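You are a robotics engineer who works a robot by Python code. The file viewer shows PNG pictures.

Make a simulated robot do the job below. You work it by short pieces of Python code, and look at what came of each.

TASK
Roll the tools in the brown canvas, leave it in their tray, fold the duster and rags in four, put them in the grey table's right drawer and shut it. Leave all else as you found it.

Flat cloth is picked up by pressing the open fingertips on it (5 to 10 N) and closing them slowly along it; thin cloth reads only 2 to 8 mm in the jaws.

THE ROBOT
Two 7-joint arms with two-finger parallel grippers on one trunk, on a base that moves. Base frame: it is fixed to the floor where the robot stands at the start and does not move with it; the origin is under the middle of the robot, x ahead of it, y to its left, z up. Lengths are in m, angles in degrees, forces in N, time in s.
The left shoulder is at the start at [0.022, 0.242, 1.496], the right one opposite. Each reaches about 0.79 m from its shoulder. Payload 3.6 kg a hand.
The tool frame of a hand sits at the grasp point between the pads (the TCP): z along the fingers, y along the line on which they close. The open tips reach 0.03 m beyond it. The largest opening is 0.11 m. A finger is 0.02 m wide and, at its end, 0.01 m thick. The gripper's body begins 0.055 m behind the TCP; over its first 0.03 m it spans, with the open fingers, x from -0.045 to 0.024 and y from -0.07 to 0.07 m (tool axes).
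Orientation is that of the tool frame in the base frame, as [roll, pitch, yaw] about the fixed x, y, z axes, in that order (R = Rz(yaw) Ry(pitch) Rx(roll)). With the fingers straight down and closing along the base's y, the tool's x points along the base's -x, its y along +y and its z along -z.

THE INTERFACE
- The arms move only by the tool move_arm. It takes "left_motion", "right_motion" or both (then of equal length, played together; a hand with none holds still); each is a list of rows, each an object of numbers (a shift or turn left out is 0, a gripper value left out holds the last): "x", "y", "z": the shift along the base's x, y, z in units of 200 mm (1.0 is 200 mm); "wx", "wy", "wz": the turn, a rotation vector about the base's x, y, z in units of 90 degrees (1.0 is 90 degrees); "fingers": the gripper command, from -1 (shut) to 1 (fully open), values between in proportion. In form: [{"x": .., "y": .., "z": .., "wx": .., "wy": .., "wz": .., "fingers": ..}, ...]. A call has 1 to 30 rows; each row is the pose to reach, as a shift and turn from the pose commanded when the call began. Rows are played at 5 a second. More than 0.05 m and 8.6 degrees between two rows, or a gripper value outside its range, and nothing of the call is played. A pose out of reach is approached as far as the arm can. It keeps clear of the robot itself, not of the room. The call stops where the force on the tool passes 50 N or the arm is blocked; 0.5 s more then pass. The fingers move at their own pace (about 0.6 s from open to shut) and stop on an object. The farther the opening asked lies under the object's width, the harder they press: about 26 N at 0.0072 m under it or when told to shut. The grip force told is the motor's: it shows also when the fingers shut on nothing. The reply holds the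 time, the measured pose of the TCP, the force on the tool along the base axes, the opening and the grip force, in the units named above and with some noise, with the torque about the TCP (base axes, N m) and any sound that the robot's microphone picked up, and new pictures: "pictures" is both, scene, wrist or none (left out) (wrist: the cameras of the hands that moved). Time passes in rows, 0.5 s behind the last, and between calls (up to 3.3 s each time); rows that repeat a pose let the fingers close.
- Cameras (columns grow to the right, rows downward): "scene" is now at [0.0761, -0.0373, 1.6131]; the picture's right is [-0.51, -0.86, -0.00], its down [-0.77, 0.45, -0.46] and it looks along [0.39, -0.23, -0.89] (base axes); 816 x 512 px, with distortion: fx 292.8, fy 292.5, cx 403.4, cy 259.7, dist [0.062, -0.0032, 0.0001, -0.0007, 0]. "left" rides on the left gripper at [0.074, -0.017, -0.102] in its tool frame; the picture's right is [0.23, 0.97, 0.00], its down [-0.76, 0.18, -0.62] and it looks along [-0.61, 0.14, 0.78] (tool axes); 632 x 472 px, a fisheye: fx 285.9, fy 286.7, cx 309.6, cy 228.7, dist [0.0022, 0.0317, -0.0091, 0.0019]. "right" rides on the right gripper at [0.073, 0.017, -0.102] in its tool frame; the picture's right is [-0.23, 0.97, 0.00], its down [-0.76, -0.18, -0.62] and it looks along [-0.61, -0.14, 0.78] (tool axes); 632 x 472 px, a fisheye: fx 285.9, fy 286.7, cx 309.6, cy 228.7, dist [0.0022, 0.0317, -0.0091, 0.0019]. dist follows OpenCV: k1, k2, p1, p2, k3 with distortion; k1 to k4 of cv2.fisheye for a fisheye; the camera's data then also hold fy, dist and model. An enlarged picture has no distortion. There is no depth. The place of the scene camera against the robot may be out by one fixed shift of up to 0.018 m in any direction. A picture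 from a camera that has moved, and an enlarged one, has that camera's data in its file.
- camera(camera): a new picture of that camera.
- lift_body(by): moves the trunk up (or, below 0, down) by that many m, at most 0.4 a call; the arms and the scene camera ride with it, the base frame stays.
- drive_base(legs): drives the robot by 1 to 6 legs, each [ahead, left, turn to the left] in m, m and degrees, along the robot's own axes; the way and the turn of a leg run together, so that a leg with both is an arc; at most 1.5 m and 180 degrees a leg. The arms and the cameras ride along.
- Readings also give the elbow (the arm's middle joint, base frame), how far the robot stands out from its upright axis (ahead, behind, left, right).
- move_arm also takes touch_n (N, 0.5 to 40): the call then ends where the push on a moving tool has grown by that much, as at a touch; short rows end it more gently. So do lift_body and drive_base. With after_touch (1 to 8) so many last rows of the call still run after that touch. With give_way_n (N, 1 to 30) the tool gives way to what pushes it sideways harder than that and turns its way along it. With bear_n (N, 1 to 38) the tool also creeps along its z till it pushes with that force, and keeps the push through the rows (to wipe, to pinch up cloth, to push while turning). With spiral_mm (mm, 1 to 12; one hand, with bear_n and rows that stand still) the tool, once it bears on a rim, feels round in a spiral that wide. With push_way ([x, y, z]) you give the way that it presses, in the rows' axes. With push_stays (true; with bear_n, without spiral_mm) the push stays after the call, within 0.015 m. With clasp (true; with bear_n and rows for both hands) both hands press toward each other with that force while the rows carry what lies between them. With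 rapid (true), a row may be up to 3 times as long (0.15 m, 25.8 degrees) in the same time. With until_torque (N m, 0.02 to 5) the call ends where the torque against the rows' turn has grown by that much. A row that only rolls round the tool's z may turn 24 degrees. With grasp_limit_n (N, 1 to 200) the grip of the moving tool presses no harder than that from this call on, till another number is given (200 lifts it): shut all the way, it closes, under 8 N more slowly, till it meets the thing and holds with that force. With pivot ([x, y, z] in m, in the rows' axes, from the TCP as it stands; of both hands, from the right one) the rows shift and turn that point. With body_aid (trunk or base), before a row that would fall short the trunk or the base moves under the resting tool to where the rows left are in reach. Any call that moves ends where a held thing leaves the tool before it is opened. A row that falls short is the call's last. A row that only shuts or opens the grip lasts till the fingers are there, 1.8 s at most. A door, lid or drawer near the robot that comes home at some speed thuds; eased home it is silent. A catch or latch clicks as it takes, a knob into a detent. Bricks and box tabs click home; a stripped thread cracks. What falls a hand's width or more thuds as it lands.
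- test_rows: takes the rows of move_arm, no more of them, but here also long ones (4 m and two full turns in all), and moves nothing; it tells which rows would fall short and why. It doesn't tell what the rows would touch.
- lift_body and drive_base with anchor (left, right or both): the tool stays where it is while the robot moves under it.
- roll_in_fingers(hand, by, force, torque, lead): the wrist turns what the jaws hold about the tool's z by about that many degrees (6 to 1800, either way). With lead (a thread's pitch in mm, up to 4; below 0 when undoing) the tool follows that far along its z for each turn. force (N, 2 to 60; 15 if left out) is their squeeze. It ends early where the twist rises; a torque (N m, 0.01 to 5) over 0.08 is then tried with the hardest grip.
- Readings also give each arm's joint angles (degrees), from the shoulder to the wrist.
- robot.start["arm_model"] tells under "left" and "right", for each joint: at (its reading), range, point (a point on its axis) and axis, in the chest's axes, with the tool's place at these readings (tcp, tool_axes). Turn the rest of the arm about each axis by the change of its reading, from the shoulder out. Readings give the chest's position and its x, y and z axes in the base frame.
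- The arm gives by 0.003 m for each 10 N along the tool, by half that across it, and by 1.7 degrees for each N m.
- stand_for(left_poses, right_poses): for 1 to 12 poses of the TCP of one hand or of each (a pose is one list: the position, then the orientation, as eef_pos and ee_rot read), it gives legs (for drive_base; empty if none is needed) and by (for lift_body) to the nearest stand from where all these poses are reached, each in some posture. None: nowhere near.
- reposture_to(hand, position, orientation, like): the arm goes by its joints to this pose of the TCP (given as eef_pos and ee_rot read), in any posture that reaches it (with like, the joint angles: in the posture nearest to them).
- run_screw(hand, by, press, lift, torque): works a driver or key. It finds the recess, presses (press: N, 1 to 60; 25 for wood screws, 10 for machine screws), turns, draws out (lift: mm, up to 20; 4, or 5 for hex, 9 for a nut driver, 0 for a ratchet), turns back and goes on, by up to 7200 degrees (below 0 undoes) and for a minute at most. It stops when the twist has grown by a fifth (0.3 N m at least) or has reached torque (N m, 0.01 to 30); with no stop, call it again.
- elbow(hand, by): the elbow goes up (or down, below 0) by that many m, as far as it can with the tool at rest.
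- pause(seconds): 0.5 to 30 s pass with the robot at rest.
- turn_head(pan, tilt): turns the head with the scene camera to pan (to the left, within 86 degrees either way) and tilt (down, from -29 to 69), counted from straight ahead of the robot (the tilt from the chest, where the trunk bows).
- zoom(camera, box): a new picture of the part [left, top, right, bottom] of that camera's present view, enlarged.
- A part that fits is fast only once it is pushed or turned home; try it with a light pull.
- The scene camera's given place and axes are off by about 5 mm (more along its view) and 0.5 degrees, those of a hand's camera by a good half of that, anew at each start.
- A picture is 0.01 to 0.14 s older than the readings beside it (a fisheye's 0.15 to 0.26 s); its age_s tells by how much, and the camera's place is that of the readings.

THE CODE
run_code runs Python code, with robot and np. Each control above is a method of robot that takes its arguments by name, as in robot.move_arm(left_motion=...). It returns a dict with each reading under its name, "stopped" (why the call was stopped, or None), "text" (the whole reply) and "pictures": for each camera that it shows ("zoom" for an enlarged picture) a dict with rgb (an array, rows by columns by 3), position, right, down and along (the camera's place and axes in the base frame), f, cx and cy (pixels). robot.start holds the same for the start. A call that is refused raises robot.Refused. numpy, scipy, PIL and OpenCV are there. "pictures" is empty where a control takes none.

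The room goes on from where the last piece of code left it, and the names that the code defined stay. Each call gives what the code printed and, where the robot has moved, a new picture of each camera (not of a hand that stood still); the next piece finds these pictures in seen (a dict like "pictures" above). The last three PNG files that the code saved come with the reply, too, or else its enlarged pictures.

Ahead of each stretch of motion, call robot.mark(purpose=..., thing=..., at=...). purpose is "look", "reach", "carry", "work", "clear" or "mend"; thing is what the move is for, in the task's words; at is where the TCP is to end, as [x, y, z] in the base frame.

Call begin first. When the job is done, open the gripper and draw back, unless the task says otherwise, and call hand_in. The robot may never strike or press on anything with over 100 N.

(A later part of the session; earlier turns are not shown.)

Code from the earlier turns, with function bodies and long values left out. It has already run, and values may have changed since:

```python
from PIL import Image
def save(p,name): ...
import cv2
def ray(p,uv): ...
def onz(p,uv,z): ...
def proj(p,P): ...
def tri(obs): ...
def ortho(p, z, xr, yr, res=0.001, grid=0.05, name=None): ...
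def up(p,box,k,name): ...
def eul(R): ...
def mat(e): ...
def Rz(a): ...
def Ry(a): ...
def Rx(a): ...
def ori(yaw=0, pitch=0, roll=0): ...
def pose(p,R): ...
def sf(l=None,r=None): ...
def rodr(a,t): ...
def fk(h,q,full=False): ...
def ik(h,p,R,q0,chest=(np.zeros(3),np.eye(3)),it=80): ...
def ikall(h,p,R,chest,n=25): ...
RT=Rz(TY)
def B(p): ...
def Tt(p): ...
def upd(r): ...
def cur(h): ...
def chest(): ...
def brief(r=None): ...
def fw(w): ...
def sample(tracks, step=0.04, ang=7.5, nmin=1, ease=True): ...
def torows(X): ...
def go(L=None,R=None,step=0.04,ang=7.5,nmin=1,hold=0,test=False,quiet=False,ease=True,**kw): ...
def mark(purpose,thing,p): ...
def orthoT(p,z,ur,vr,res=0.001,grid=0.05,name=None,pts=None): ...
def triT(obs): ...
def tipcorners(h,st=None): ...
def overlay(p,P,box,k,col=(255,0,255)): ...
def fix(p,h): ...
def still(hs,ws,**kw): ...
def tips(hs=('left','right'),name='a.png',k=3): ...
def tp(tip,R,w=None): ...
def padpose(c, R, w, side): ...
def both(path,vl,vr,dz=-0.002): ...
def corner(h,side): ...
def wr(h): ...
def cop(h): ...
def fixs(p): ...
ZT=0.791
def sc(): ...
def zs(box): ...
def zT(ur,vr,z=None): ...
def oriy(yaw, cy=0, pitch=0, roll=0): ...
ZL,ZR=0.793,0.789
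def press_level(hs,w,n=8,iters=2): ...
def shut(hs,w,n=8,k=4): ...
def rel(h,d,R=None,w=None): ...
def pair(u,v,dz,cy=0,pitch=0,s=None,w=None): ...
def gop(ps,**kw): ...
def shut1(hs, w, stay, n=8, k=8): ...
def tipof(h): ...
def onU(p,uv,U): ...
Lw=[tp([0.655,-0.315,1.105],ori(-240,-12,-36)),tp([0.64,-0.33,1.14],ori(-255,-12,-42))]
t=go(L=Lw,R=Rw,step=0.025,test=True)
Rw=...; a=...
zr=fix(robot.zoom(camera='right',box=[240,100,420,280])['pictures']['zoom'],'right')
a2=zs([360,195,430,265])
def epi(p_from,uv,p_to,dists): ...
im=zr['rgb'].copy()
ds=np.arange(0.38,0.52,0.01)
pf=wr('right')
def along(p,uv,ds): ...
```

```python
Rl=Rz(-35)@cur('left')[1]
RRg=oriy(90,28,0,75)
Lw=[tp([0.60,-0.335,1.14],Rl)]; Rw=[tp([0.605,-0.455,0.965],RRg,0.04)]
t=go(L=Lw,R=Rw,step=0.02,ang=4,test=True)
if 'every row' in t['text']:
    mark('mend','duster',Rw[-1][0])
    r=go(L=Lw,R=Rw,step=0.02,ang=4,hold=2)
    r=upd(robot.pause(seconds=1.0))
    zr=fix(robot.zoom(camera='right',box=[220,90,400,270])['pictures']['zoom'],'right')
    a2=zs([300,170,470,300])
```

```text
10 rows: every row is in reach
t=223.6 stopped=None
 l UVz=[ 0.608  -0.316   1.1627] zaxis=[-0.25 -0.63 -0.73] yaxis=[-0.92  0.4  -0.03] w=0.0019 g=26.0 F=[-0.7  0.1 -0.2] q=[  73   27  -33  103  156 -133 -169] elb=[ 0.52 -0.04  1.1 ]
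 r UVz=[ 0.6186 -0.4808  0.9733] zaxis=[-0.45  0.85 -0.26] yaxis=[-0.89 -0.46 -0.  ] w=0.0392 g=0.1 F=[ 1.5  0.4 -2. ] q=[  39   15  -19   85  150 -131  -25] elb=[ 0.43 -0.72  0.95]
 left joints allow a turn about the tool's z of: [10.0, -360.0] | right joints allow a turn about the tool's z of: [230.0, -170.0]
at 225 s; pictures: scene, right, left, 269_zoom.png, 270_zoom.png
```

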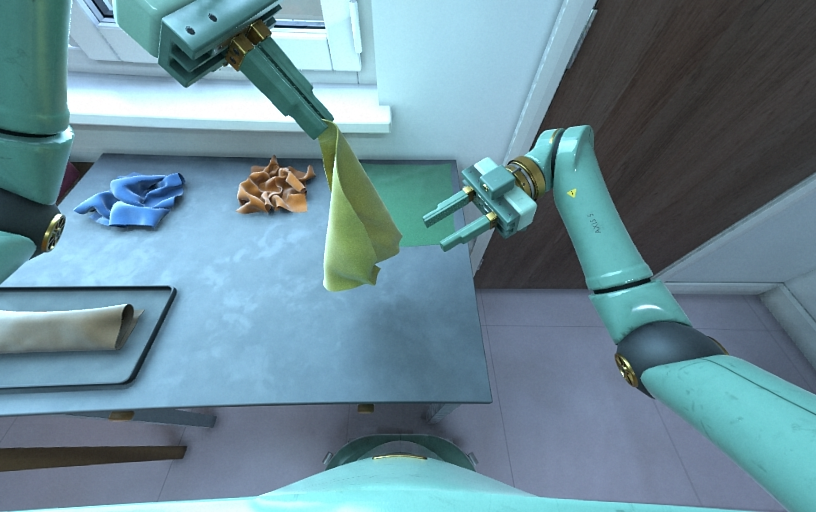

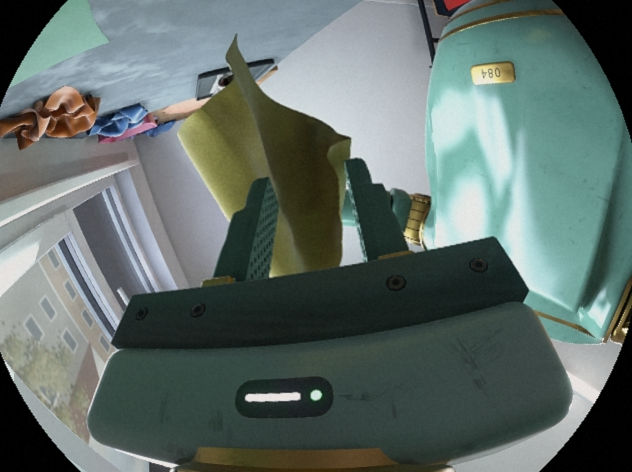

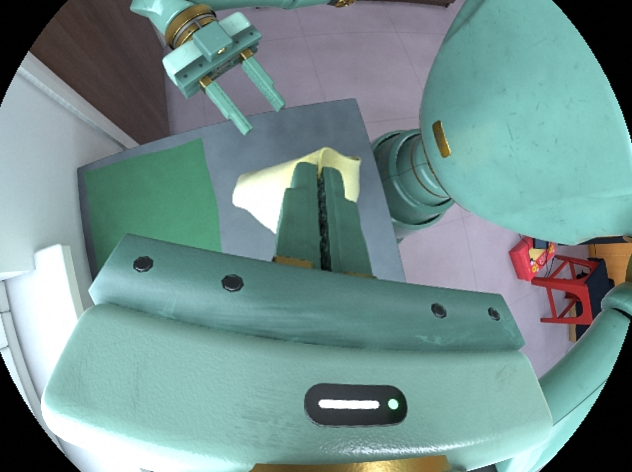

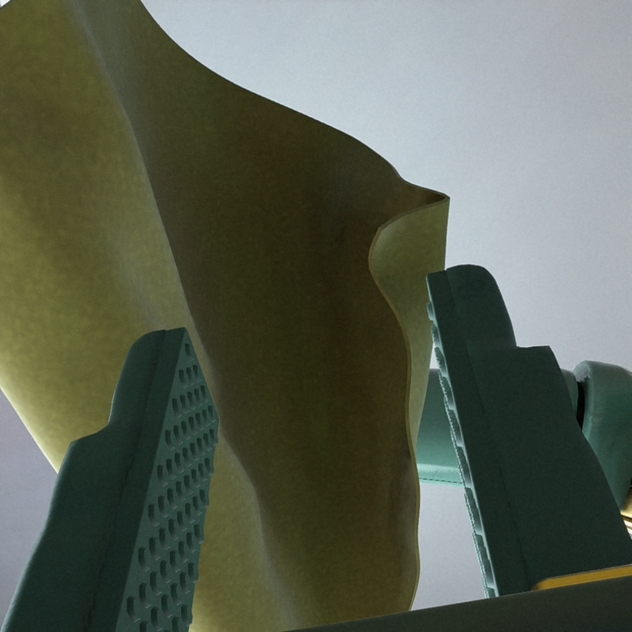

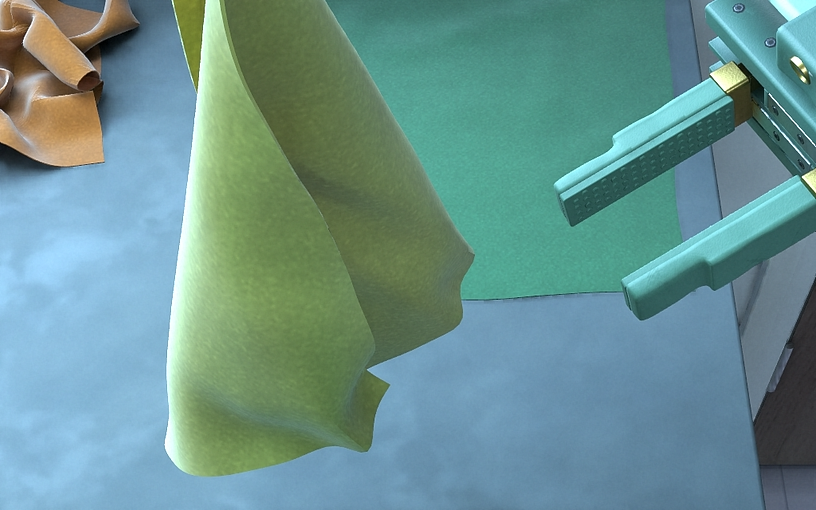

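```python
print('c4',triT([(zr,(380,229)),(a2,(390,384))]))
print('crease',triT([(zr,(448,197)),(a2,(368,451))]))
print('edge up',triT([(zr,(372,265)),(a2,(366,369))]),triT([(zr,(405,340)),(a2,(374,345))]))
```

```text
c4 (array([ 0.5535, -0.3809,  0.9601]), [0.0017, 0.0017])
crease (array([ 0.5281, -0.3741,  0.9579]), [0.0014, 0.0014])
edge up (array([ 0.5539, -0.373 ,  0.9698]), [0.0018, 0.0018]) (array([ 0.5506, -0.3775,  0.991 ]), [0.0017, 0.0017])
at 225 s; pictures: none, as the robot has not moved
```

```python
dR=(RT.T@RRg)[:,2]; g=np.array([0.548,-0.364,0.964])
Rw=[tp(g-0.045*dR,RRg,0.024),tp(g,RRg,0.024)]
mark('mend','duster',Rw[-1][0])
r=go(R=Rw,step=0.016,quiet=True)
r=still(['right'],[0.0]); brief(r)
a2=zs([300,190,440,310]); tips(('right',))
```

```text
t=227.4 stopped=None
 l UVz=[ 0.6078 -0.3157  1.1619] zaxis=[-0.25 -0.63 -0.73] yaxis=[-0.92  0.4  -0.03] w=0.0019 g=26.4 F=[-0.5  0.2 -0.2] q=[  73   27  -33  104  156 -133 -169] elb=[ 0.52 -0.04  1.1 ]
 r UVz=[ 0.5611 -0.3892  0.9718] zaxis=[-0.45  0.85 -0.26] yaxis=[-0.88 -0.47  0.  ] w=0.0019 g=25.8 F=[ 1.6  0.4 -2. ] q=[  31    4  -22   97  133 -123  -22] elb=[ 0.4  -0.66  0.92]
 right joints allow a turn about the tool's z of: [240.0, -100.0]
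at 228 s; pictures: scene, right, a.png
```

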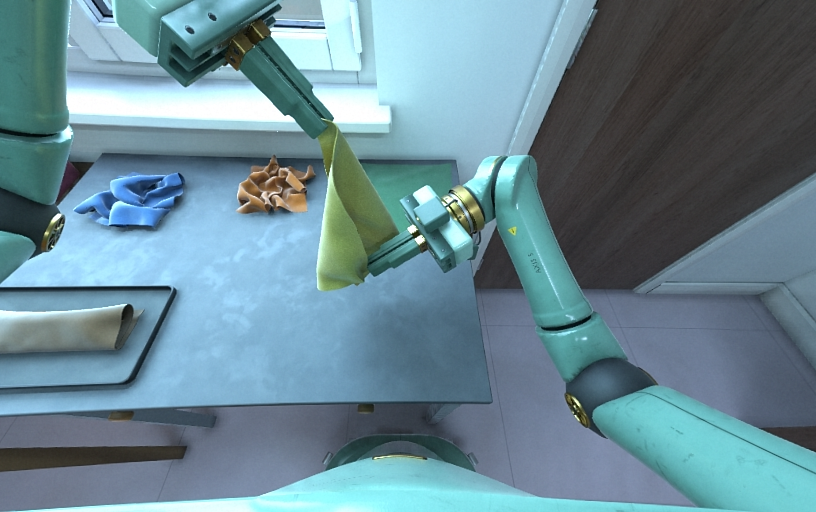

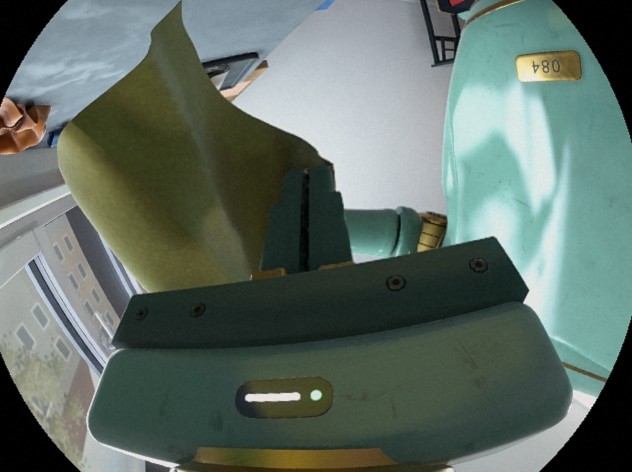

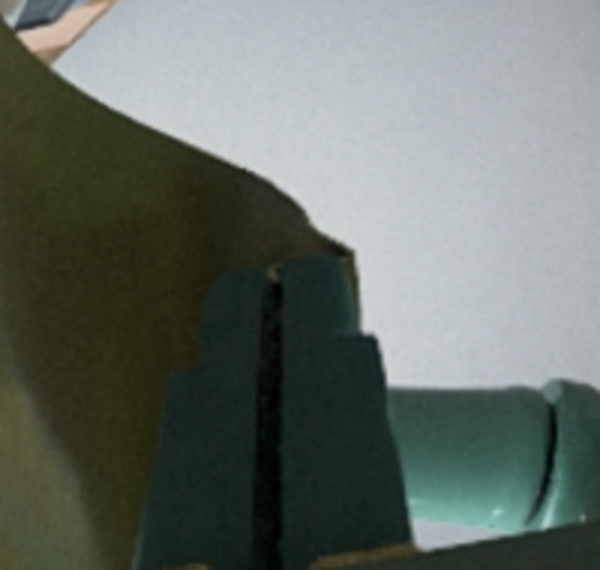

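```python
def two(u,vc,dz,s,pitch=0,rl=-22,rr=20,yl=-258,yr=90,w=None,du=0,ddz=0):
    return tp([u+du,vc+s/2,ZL+dz+ddz],ori(yl,pitch,rl),w),tp([u-du,vc-s/2,ZR+dz-ddz],ori(yr,pitch,rr),w)
vc=-0.459
ps=[(tp([0.62,-0.34,1.11],Rz(-15)@ori(-256,-10,-35)),tp([0.60,-0.47,1.0],oriy(90,12,-3,50))),two(0.665,vc,0.255,0.206,-8)]
t=gop(ps,step=0.025,ang=6,test=True)
if 'every row' in t['text']:
    mark('work','duster',ps[-1][0][0])
    r=gop(ps,step=0.025,ang=6,hold=2)
    a=zs([310,110,570,310])
```

```text
12 rows: every row is in reach
t=233.2 stopped=None
 l UVz=[ 0.6604 -0.3454  1.0761] zaxis=[ 0.13 -0.38 -0.92] yaxis=[-0.98 -0.19 -0.06] w=0.0019 g=26.6 F=[-0.4  0.1  0. ] q=[  72   23  -46  108  121 -130 -143] elb=[ 0.53 -0.06  1.09]
 r UVz=[ 0.6606 -0.572   1.0722] zaxis=[ 0.13  0.35 -0.93] yaxis=[-0.99 -0.   -0.14] w=0.0019 g=25.8 F=[ 0.3  0.2 -0.4] q=[  66   36  -37  112  129 -135   19] elb=[ 0.49 -0.82  1.08]
 left joints allow a turn about the tool's z of: [50.0, -360.0] | right joints allow a turn about the tool's z of: [170.0, -210.0]
at 233 s; pictures: scene, right, left, 279_zoom.png
```

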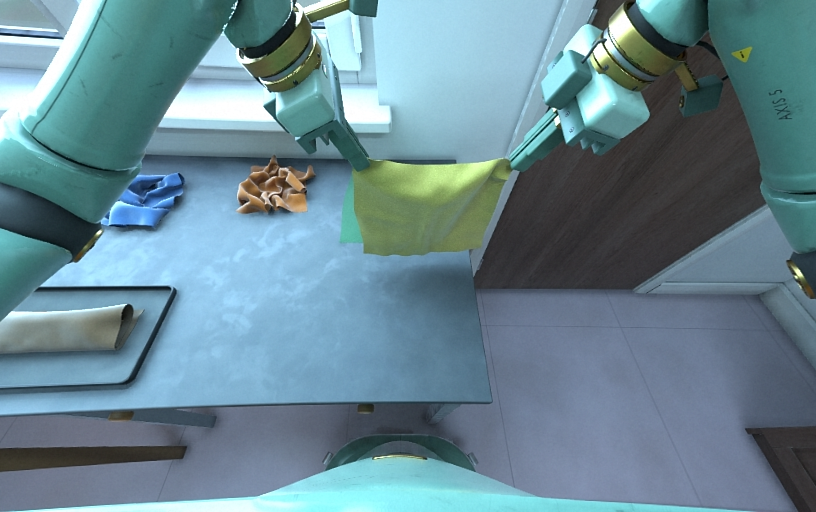

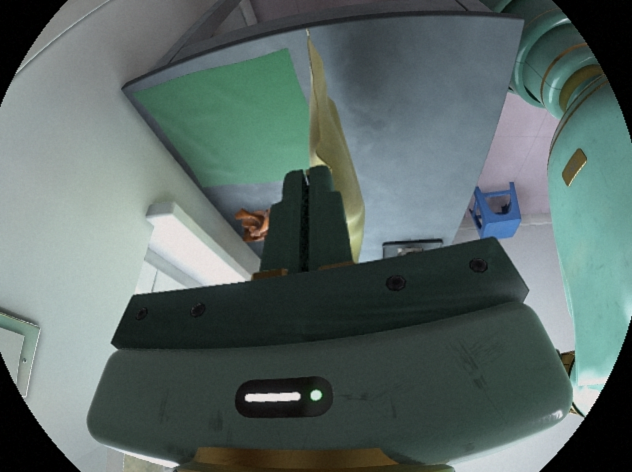

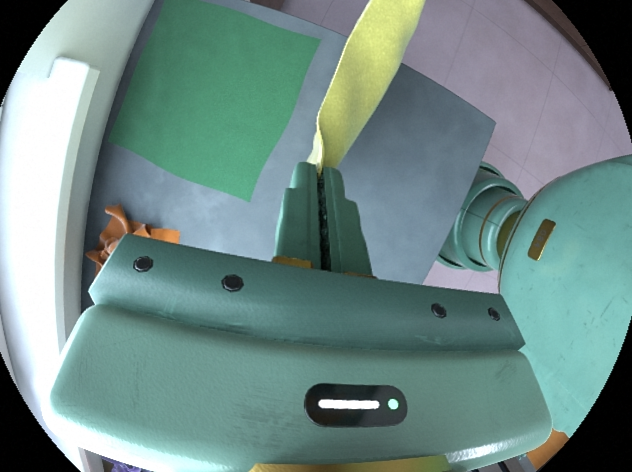

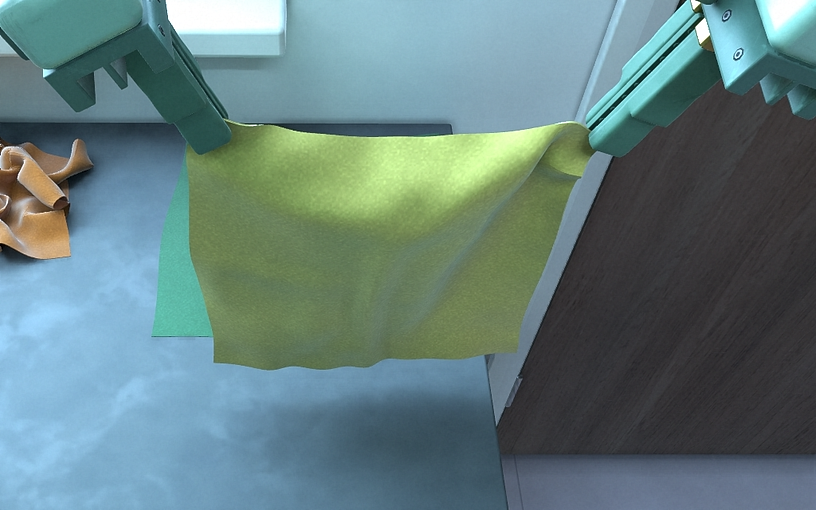

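```python
print(onU(a,[(214,362),(518,351),(370,367)],0.667))
ps=[two(0.665,vc,0.232,0.216,-8),two(0.65,vc,0.205,0.217,-8),two(0.60,vc,0.155,0.217,-8),two(0.555,vc,0.118,0.217,-6),two(0.538,vc,0.105,0.217,-4)]
t=gop(ps,step=0.02,ang=6,test=True)
if 'every row' in t['text']:
    mark('work','duster',ps[-1][0][0])
    r=gop(ps,step=0.02,ang=6)
    a=zT((0.5,0.72),(-0.6,-0.32)); save(a,'a.png'); orthoT(a,ZT+0.001,(0.52,0.72),(-0.62,-0.31),0.0004,grid=0.02,name='b.png')
```

```text
[[ 0.667  -0.3328  0.8302]
 [ 0.667  -0.5649  0.8457]
 [ 0.667  -0.4541  0.8233]]
12 rows: every row is in reach
t=238.1 stopped=None
 l UVz=[ 0.5355 -0.3388  0.9265] zaxis=[ 0.07 -0.37 -0.93] yaxis=[-0.98 -0.19  0.01] w=0.0019 g=26.0 F=[-0.2 -0.3  0. ] q=[  40   29  -47  131   98 -124 -143] elb=[ 0.42 -0.03  0.96]
 r UVz=[ 0.5366 -0.5784  0.9226] zaxis=[ 0.06  0.34 -0.94] yaxis=[-1.   -0.   -0.06] w=0.0019 g=26.0 F=[ 0.2  0.6 -0.5] q=[  27   40  -28  134  108 -128   13] elb=[ 0.36 -0.84  0.97]
 left joints allow a turn about the tool's z of: [30.0, -310.0] | right joints allow a turn about the tool's z of: [160.0, -200.0]
at 238 s; pictures: scene, right, left, a.png, b.png
```

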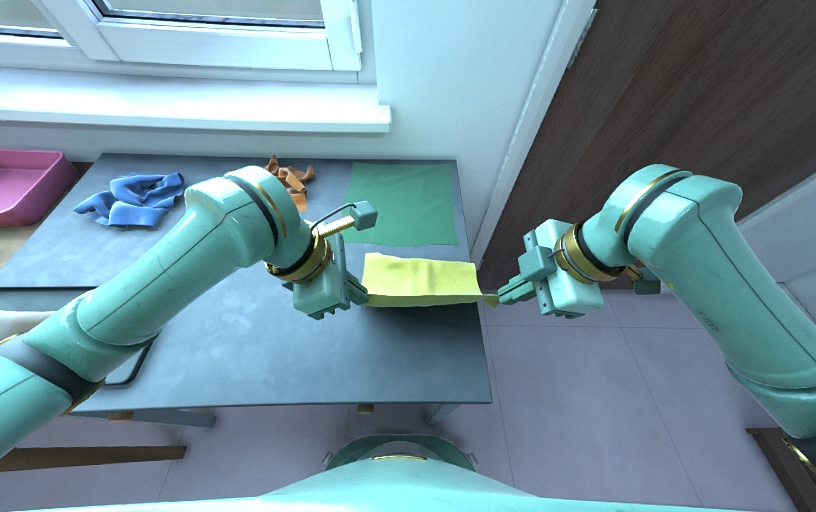

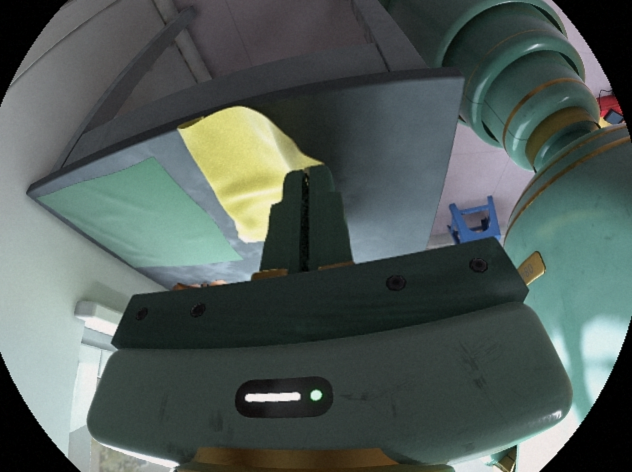

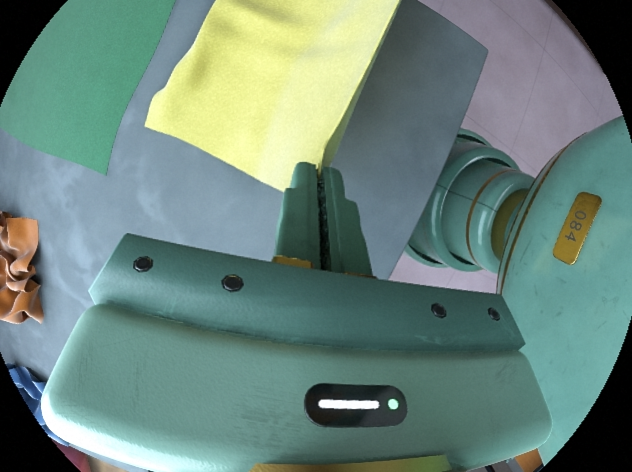

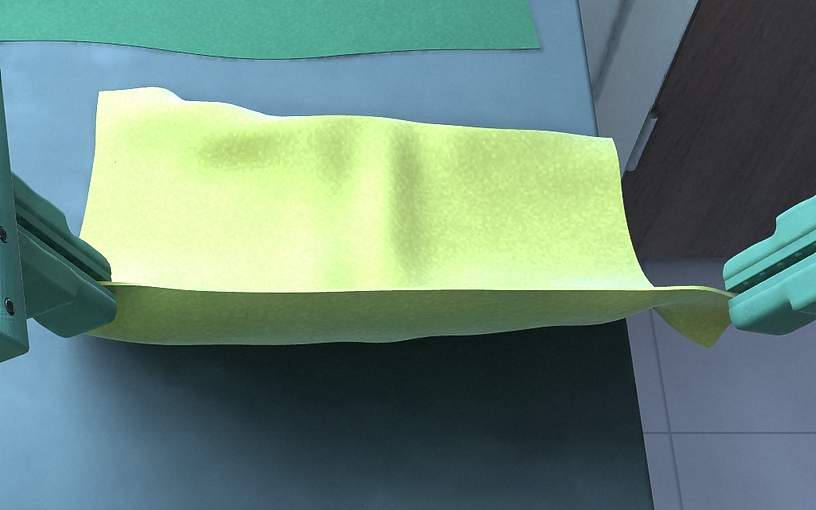

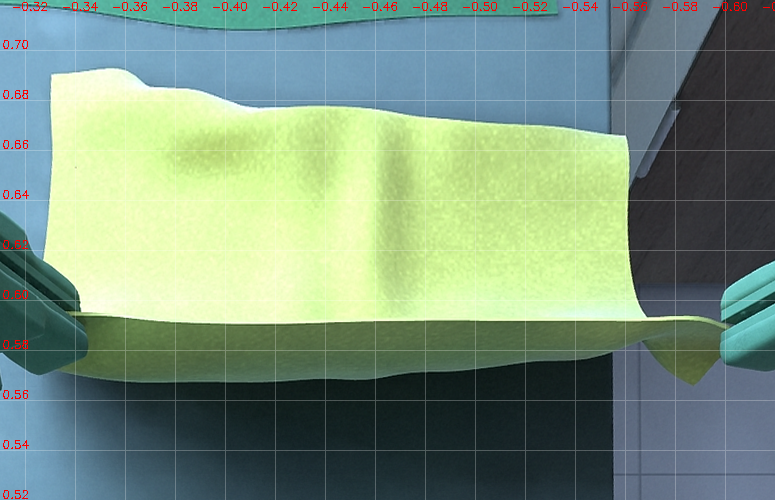

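```python
ps=[two(0.515,vc-0.012,0.10,0.217,-2),two(0.49,vc-0.026,0.098,0.217,0)]
t=gop(ps,step=0.012,ang=6,test=True)
if 'every row' in t['text']:
    mark('work','duster',ps[-1][0][0])
    r=gop(ps,step=0.012,ang=6)
    a=zT((0.48,0.70),(-0.6,-0.32)); orthoT(a,ZT+0.001,(0.50,0.70),(-0.62,-0.31),0.0004,grid=0.02,name='b.png')
    b=robot.zoom(camera='right',box=[130,60,350,280])['pictures']['zoom']; save(b,'a.png')
```

```text
6 rows: every row is in reach
t=239.8 stopped=None
 l UVz=[ 0.4909 -0.3657  0.9183] zaxis=[-0.   -0.37 -0.93] yaxis=[-0.98 -0.19  0.08] w=0.0019 g=26.1 F=[-0.1 -0.1 -0.1] q=[  39   26  -54  134   98 -126 -134] elb=[ 0.42 -0.05  0.96]
 r UVz=[ 0.4903 -0.6035  0.9144] zaxis=[ 0.01  0.34 -0.94] yaxis=[-1.  0. -0.] w=0.0019 g=26.3 F=[ 0.2  0.3 -0.6] q=[  16   46  -22  141  109 -125   11] elb=[ 0.31 -0.87  0.98]
 left joints allow a turn about the tool's z of: [40.0, -300.0] | right joints allow a turn about the tool's z of: [160.0, -200.0]
at 240 s; pictures: scene, right, left, b.png, a.png
```

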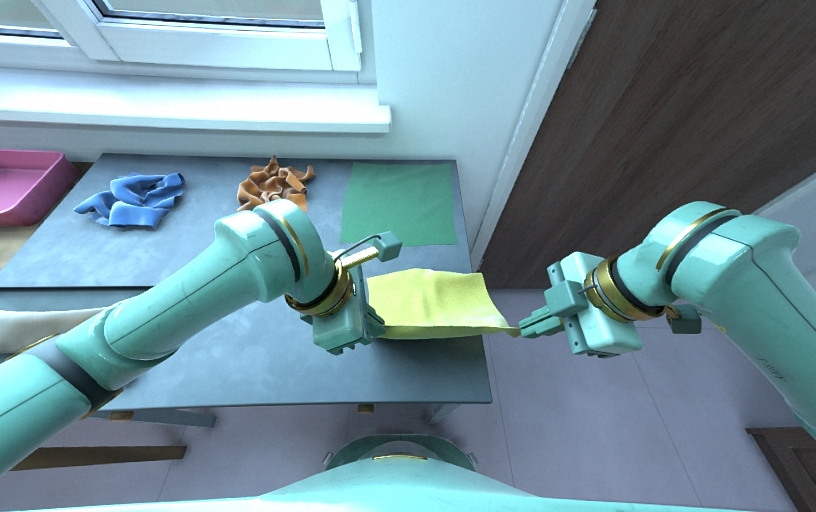

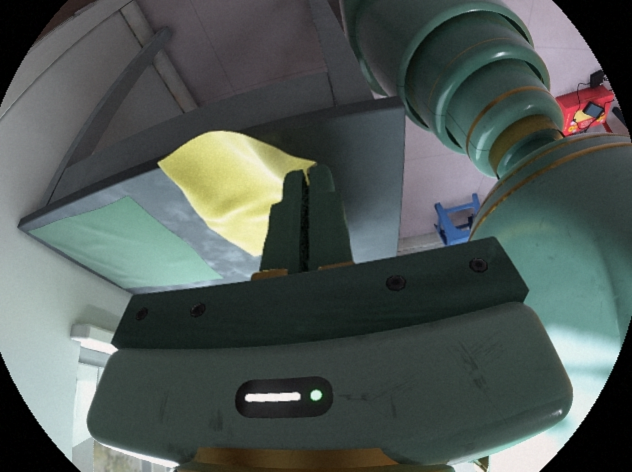

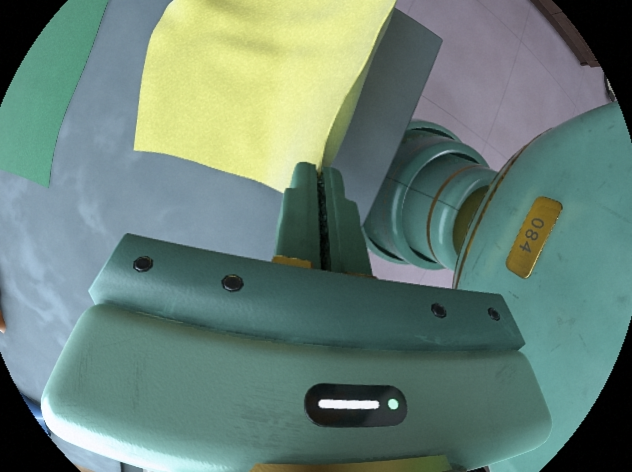

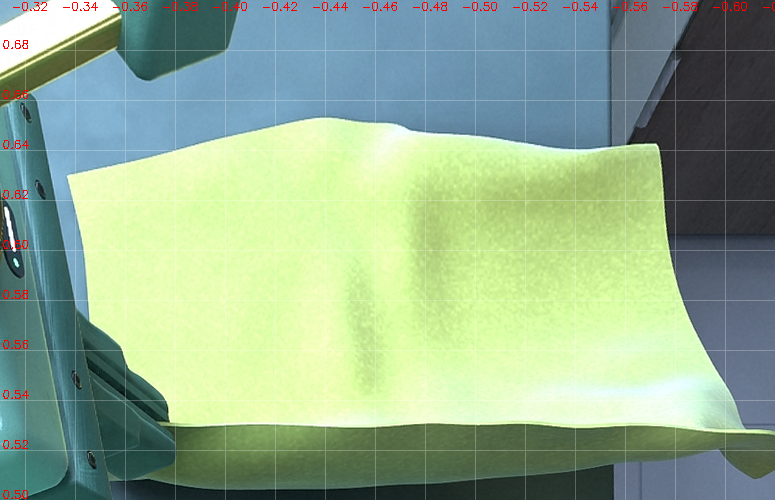

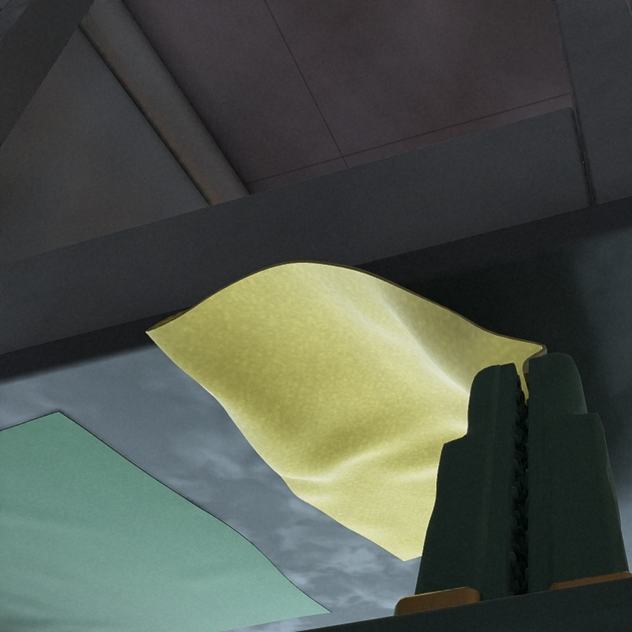

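```python
def onV(p,uv,V):
    d=Tt(ray(p,uv)); o=Tt(p['position']); return o+d*((np.array(V)-o[1])/d[:,1])[:,None]
bb=fix(b,'right')
P=onV(bb,[(148,332),(200,300),(260,270),(310,262),(370,275),(430,302),(490,335),(545,348)],np.linspace(-0.57,-0.595,8)); print(P,np.linalg.norm(np.diff(P,axis=0),axis=1).sum())
c=zs([440,255,510,310]); d=fix(robot.zoom(camera='right',box=[145,130,245,230])['pictures']['zoom'],'right'); e=robot.zoom(camera='left',box=[100,0,260,160])['pictures']['zoom']
```

```text
[[ 0.6339 -0.57    0.7985]
 [ 0.6112 -0.5736  0.7924]
 [ 0.5855 -0.5771  0.7889]
 [ 0.5632 -0.5807  0.7967]
 [ 0.5385 -0.5843  0.816 ]
 [ 0.517  -0.5879  0.8393]
 [ 0.499  -0.5914  0.8615]
 [ 0.4847 -0.595   0.8737]] 0.18525295980086035
at 240 s; pictures: 292_zoom.png, 293_zoom.png, 294_zoom.png
```

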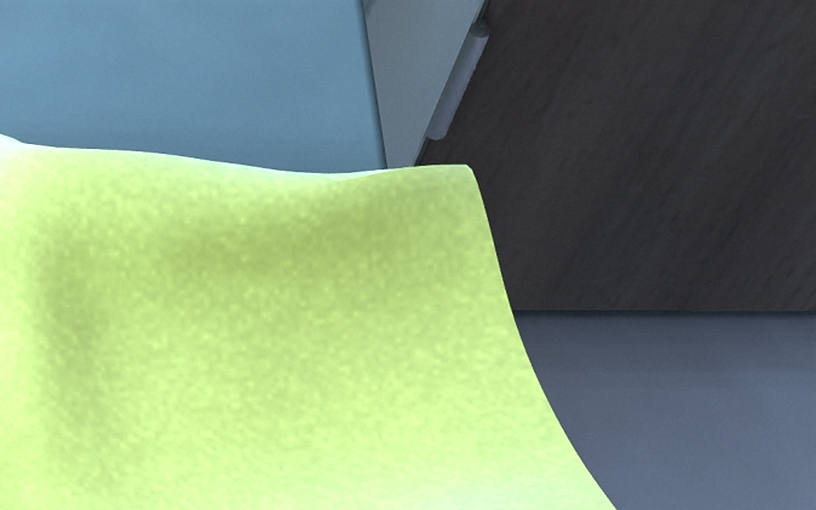

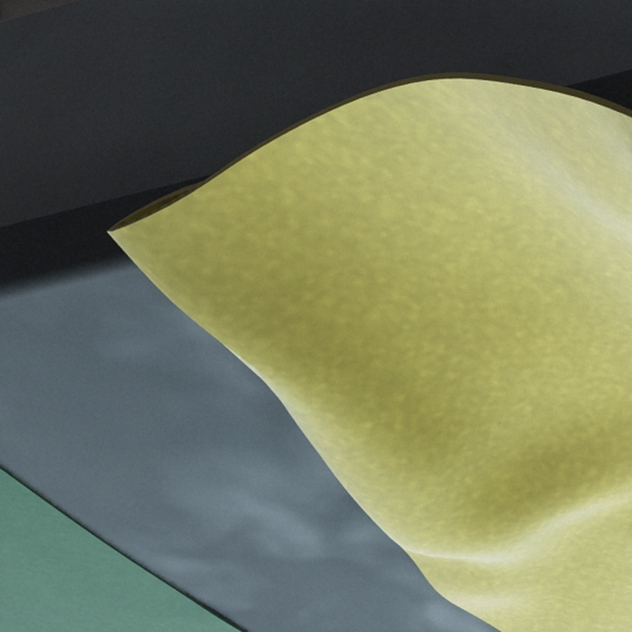

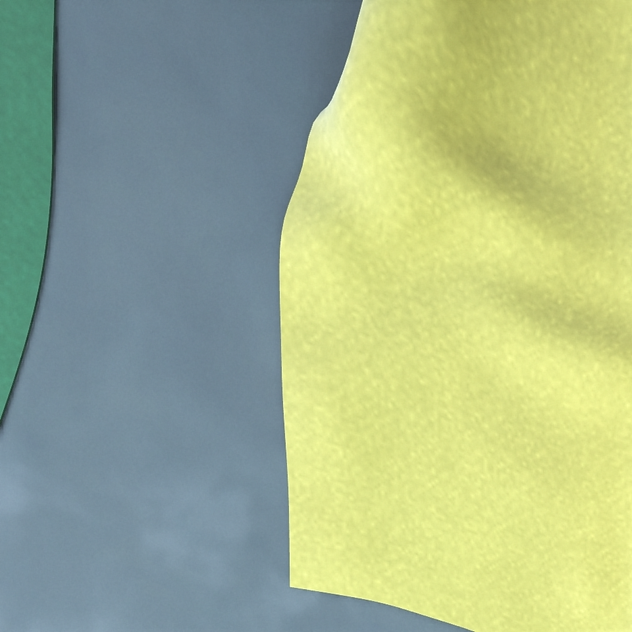

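```python
vc=-0.466
ps=[two(0.515,vc-0.01,0.16,0.217,5),two(0.535,vc,0.225,0.217,12),two(0.53,vc,0.25,0.217,15)]
t=gop(ps,step=0.025,ang=6,test=True)
if 'every row' in t['text']:
    mark('mend','duster',ps[-1][0][0])
    r=gop(ps,step=0.025,ang=6,hold=3)
    a=zs([320,190,580,360]); b=robot.zoom(camera='right',box=[210,0,410,200])['pictures']['zoom']
```

```text
8 rows: every row is in reach
t=242.4 stopped=None
 l UVz=[ 0.5363 -0.3459  1.07  ] zaxis=[-0.24 -0.38 -0.9 ] yaxis=[-0.92 -0.2   0.33] w=0.0019 g=25.8 F=[-0.3 -0.3 -0.1] q=[  73   30  -52  121  143 -125 -123] elb=[ 0.52 -0.03  1.09]
 r UVz=[ 0.5366 -0.5852  1.0665] zaxis=[-0.24  0.34 -0.91] yaxis=[-0.97  0.    0.26] w=0.0019 g=25.7 F=[ 1.   0.5 -0.7] q=[  68   49  -44  124  155 -132   36] elb=[ 0.46 -0.87  1.1 ]
 left joints allow a turn about the tool's z of: [80.0, -360.0] | right joints allow a turn about the tool's z of: [200.0, -220.0]
at 243 s; pictures: scene, right, left, 297_zoom.png, 298_zoom.png
```

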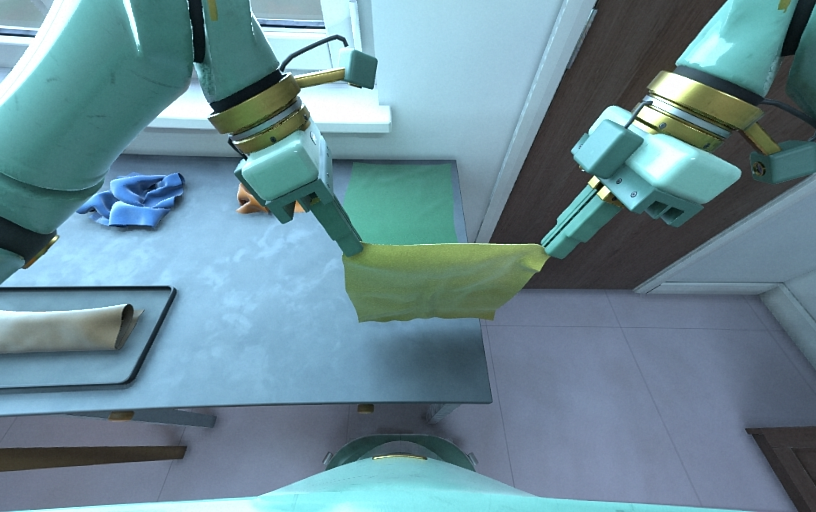

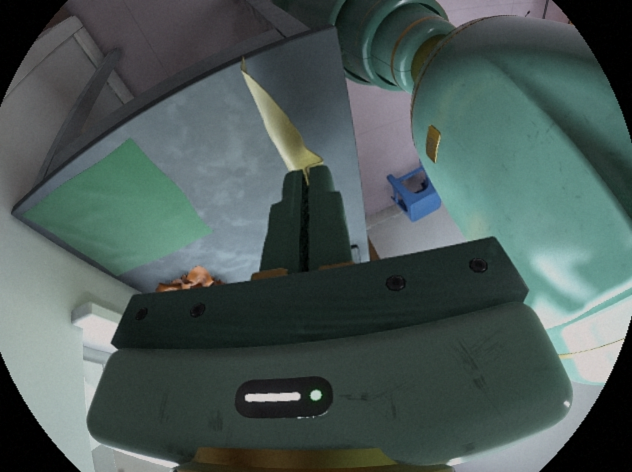

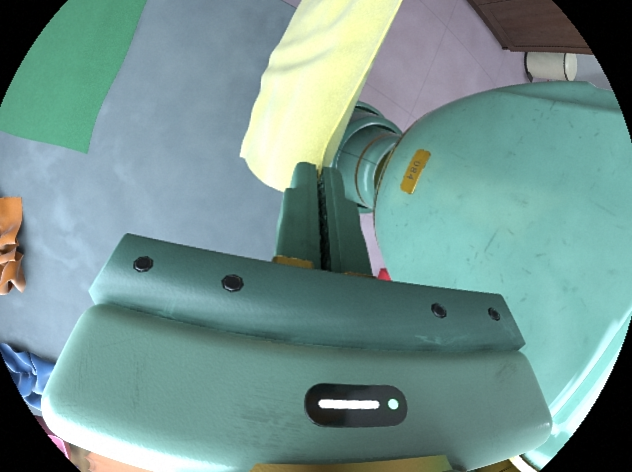

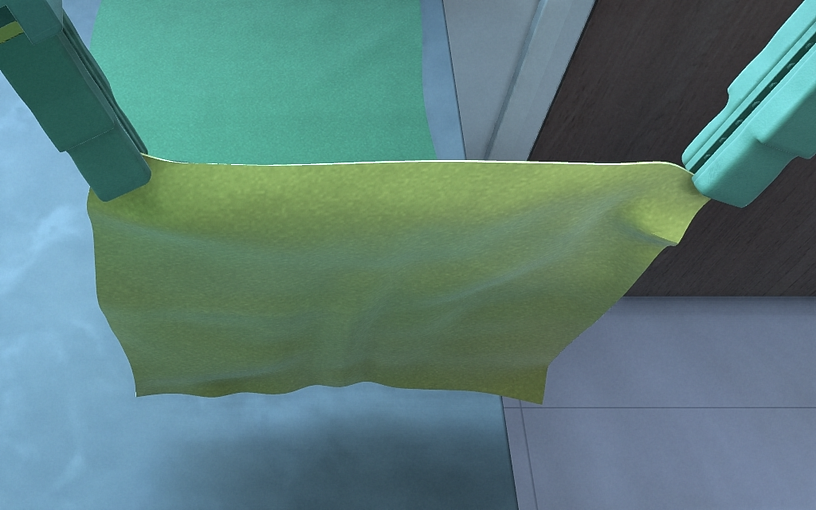

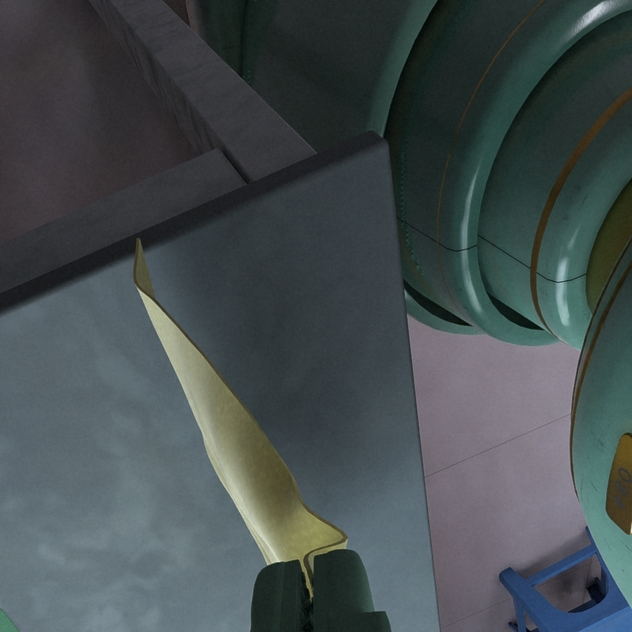

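```python
print(onU(a,[(137,396),(542,403),(360,382)],0.53))
ps=[two(0.525,vc,0.236,0.217,15),two(0.545,vc,0.218,0.217,15),two(0.585,vc,0.195,0.217,13),two(0.63,vc,0.155,0.217,10),two(0.675,vc,0.113,0.217,6),two(0.69,vc,0.102,0.217,4)]
t=gop(ps,step=0.018,ang=6,test=True)
if 'every row' in t['text']:
    mark('work','duster',ps[-1][0][0])
    r=gop(ps,step=0.018,ang=6)
    a=zT((0.5,0.72),(-0.6,-0.32)); orthoT(a,ZT+0.001,(0.50,0.72),(-0.62,-0.31),0.0004,grid=0.02,name='b.png')
```

```text
[[ 0.53   -0.3317  0.8124]
 [ 0.53   -0.5766  0.801 ]
 [ 0.53   -0.4629  0.8358]]
14 rows: every row is in reach
t=248.1 stopped=None
 l UVz=[ 0.6923 -0.3459  0.9219] zaxis=[-0.07 -0.38 -0.92] yaxis=[-0.97 -0.19  0.15] w=0.0019 g=26.0 F=[-0.4 -0.2  0.1] q=[  54   14  -39   87  105 -128 -165] elb=[ 0.49 -0.11  1.  ]
 r UVz=[ 0.6928 -0.5846  0.9185] zaxis=[-0.07  0.33 -0.94] yaxis=[-1.   -0.    0.07] w=0.0019 g=25.9 F=[ 0.6  0.3 -0.6] q=[  49   24  -29   91  113 -138    1] elb=[ 0.46 -0.77  0.99]
 left joints allow a turn about the tool's z of: [10.0, -350.0] | right joints allow a turn about the tool's z of: [180.0, -180.0]
at 248 s; pictures: scene, right, left, b.png
```

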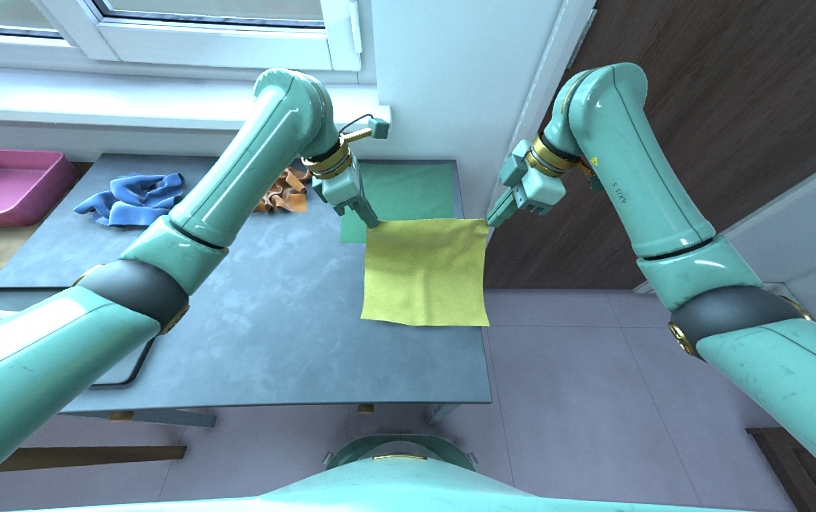

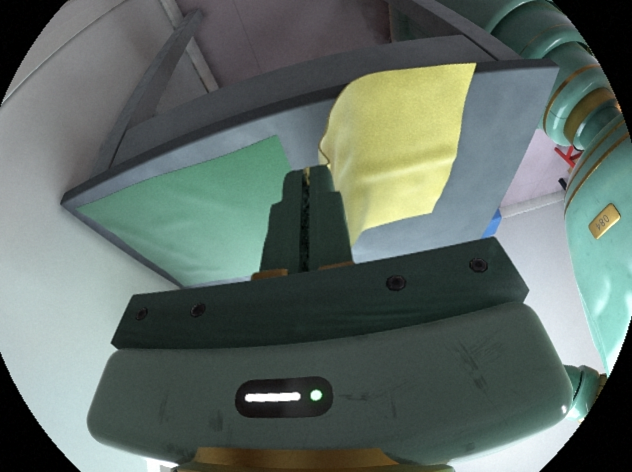

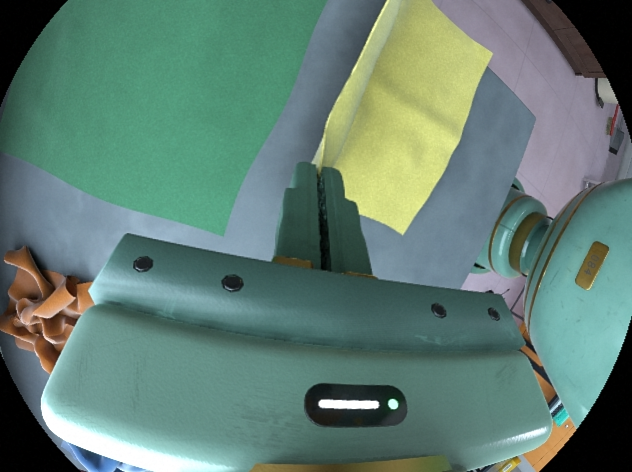

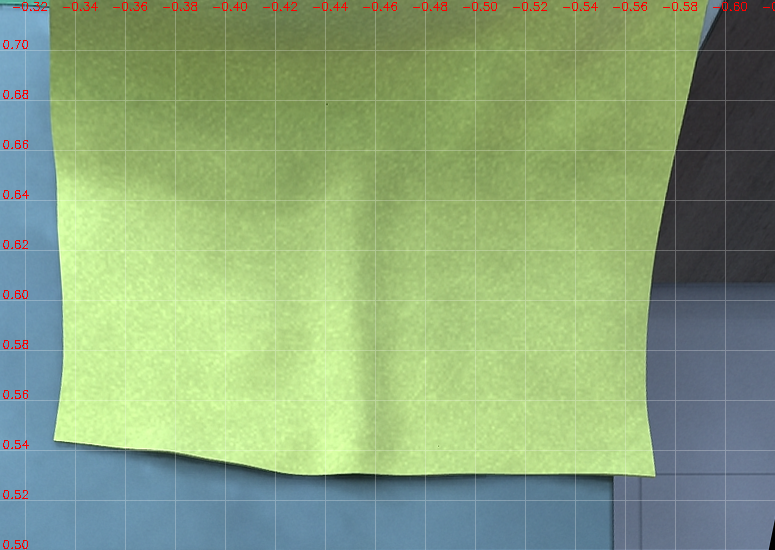

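```python
ps=[two(0.655,vc+0.002,0.104,0.217,-5,yl=-254),two(0.605,vc+0.006,0.085,0.217,-17,yl=-252),two(0.568,vc+0.008,0.05,0.217,-28,yl=-252),two(0.550,vc+0.009,0.017,0.216,-35,yl=-252,du=0.003)]
t=gop(ps,step=0.016,ang=5,test=True)
if 'every row' in t['text']:
    mark('work','duster',ps[-1][0][0])
    r=gop(ps,step=0.016,ang=5)
    a=zT((0.5,0.72),(-0.6,-0.32)); orthoT(a,ZT+0.003,(0.50,0.72),(-0.62,-0.31),0.0004,grid=0.02,name='b.png'); tips()
```

```text
14 rows: every row is in reach
t=251.3 stopped=None
 l UVz=[ 0.5363 -0.338   0.8338] zaxis=[ 0.53 -0.37 -0.76] yaxis=[-0.84 -0.29 -0.45] w=0.0019 g=26.4 F=[-0.4 -0.2  0.3] q=[  23   37  -63  132   29  -82 -161] elb=[0.33 0.   0.94]
 r UVz=[ 0.53   -0.5744  0.8299] zaxis=[ 0.54  0.34 -0.77] yaxis=[-0.82 -0.   -0.58] w=0.0019 g=25.7 F=[-0.7  0.3 -0.3] q=[-14  20 -14 136  42 -82 -48] elb=[ 0.17 -0.75  0.91]
 left joints allow a turn about the tool's z of: [90.0, -140.0] | right joints allow a turn about the tool's z of: [60.0, -230.0]
at 251 s; pictures: scene, right, left, b.png, a.png
```

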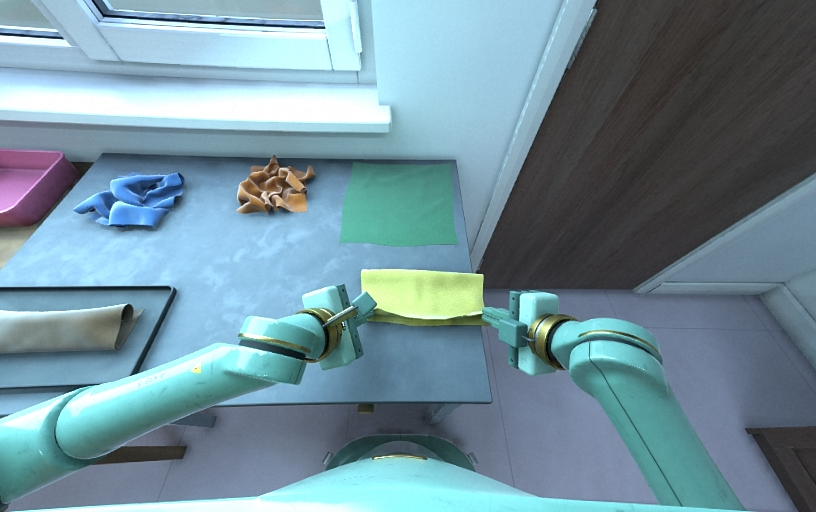

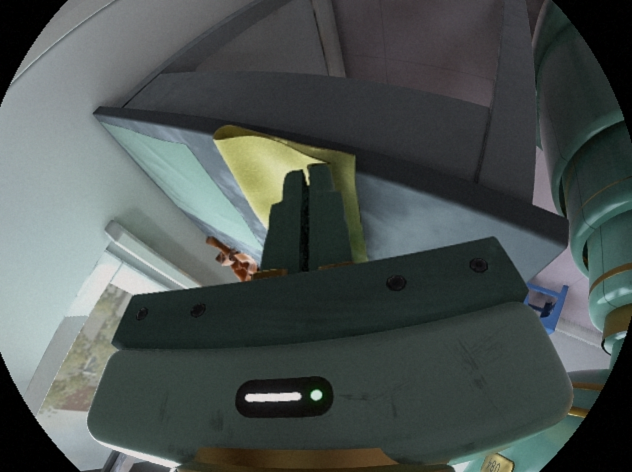

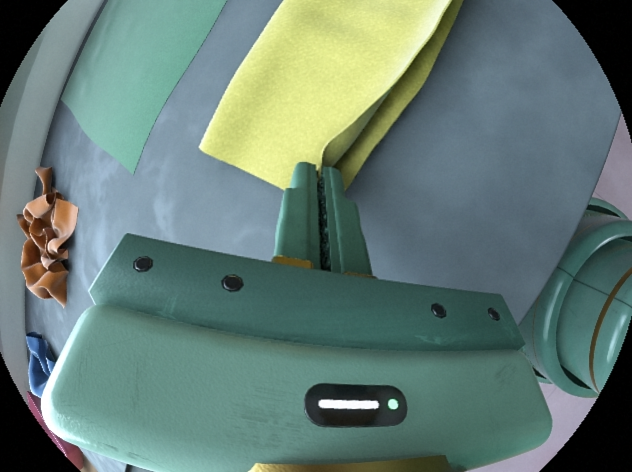

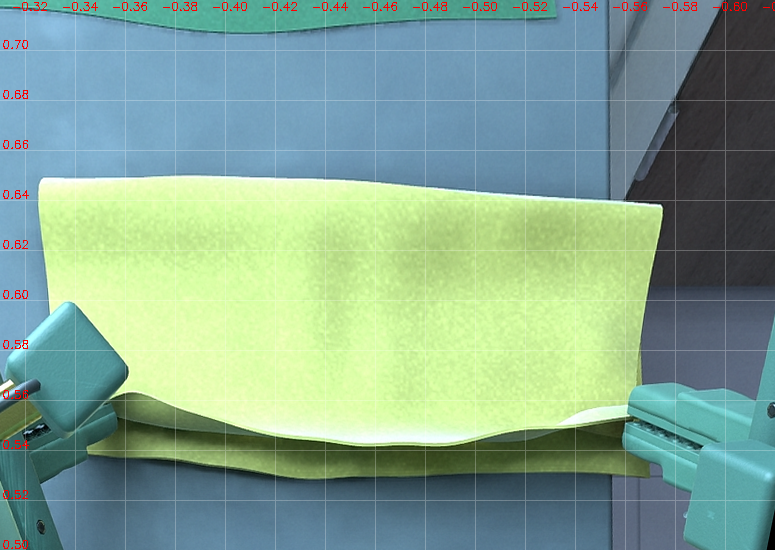

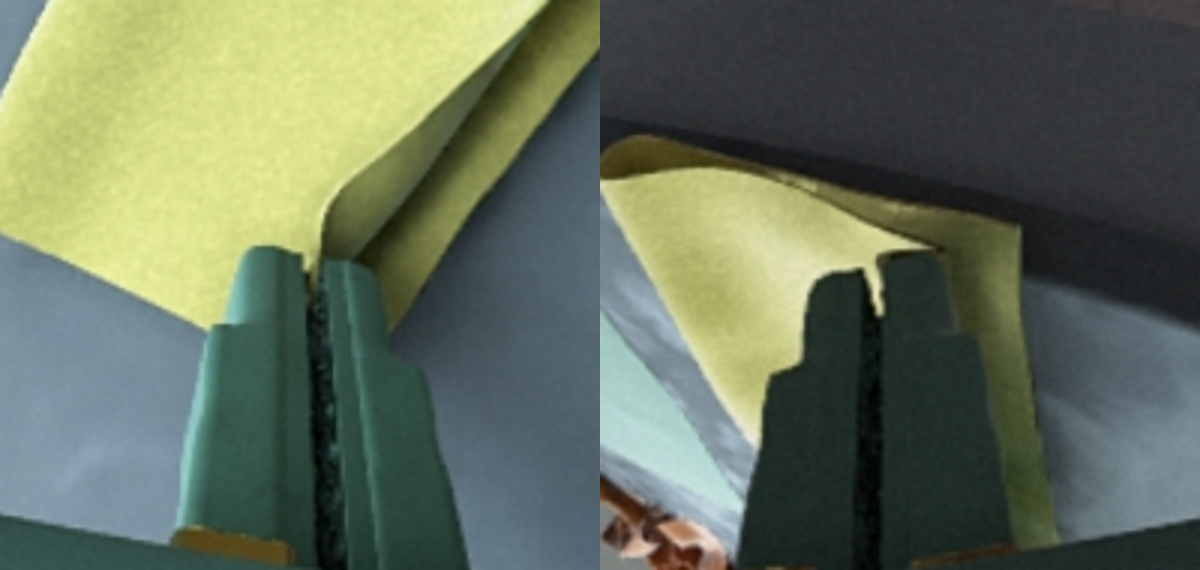

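```python
vv=vc+0.009
ps=[two(0.538,vv,0.016,0.219,-40,yl=-250,du=0.003)]
t=gop(ps,step=0.006,ang=3,test=True)
if 'every row' in t['text']:
    mark('work','duster',ps[-1][0][0])
    r=gop(ps,step=0.006,ang=3,quiet=True)
    mark('clear','duster',[0.51,-0.30,0.87])
    r=gop([two(0.538,vv,0.019,0.219,-40,yl=-250,du=0.003,w=0.018)],quiet=True)
    ps=[two(0.524,vv,0.024,0.245,-36,yl=-245,du=0.003,w=0.02),two(0.52,vv,0.05,0.30,-24,rl=-24,rr=30,yl=-235,du=0.003,w=0.03)]
    r=gop(ps,step=0.012,ang=5)
    a=zT((0.5,0.72),(-0.6,-0.32)); orthoT(a,ZT+0.003,(0.49,0.69),(-0.62,-0.31),0.0004,grid=0.02,name='b.png')
```

```text
4 rows: every row is in reach
t=256.3 stopped=None
 l UVz=[ 0.5113 -0.2944  0.8678] zaxis=[ 0.37 -0.4  -0.84] yaxis=[-0.84 -0.52 -0.12] w=0.0300 g=0.1 F=[-0.3 -0.3 -0.1] q=[  28   49  -60  141   52  -85 -140] elb=[0.34 0.05 0.99]
 r UVz=[ 0.507  -0.6228  0.8625] zaxis=[ 0.35  0.5  -0.79] yaxis=[-0.91  0.   -0.4 ] w=0.0311 g=0.1 F=[-0.2  0.3 -0.7] q=[-15  38  -2 138  76 -85 -43] elb=[ 0.19 -0.84  0.96]
 left joints allow a turn about the tool's z of: [90.0, -240.0] | right joints allow a turn about the tool's z of: [220.0, -140.0]
at 256 s; pictures: scene, right, left, b.png
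```

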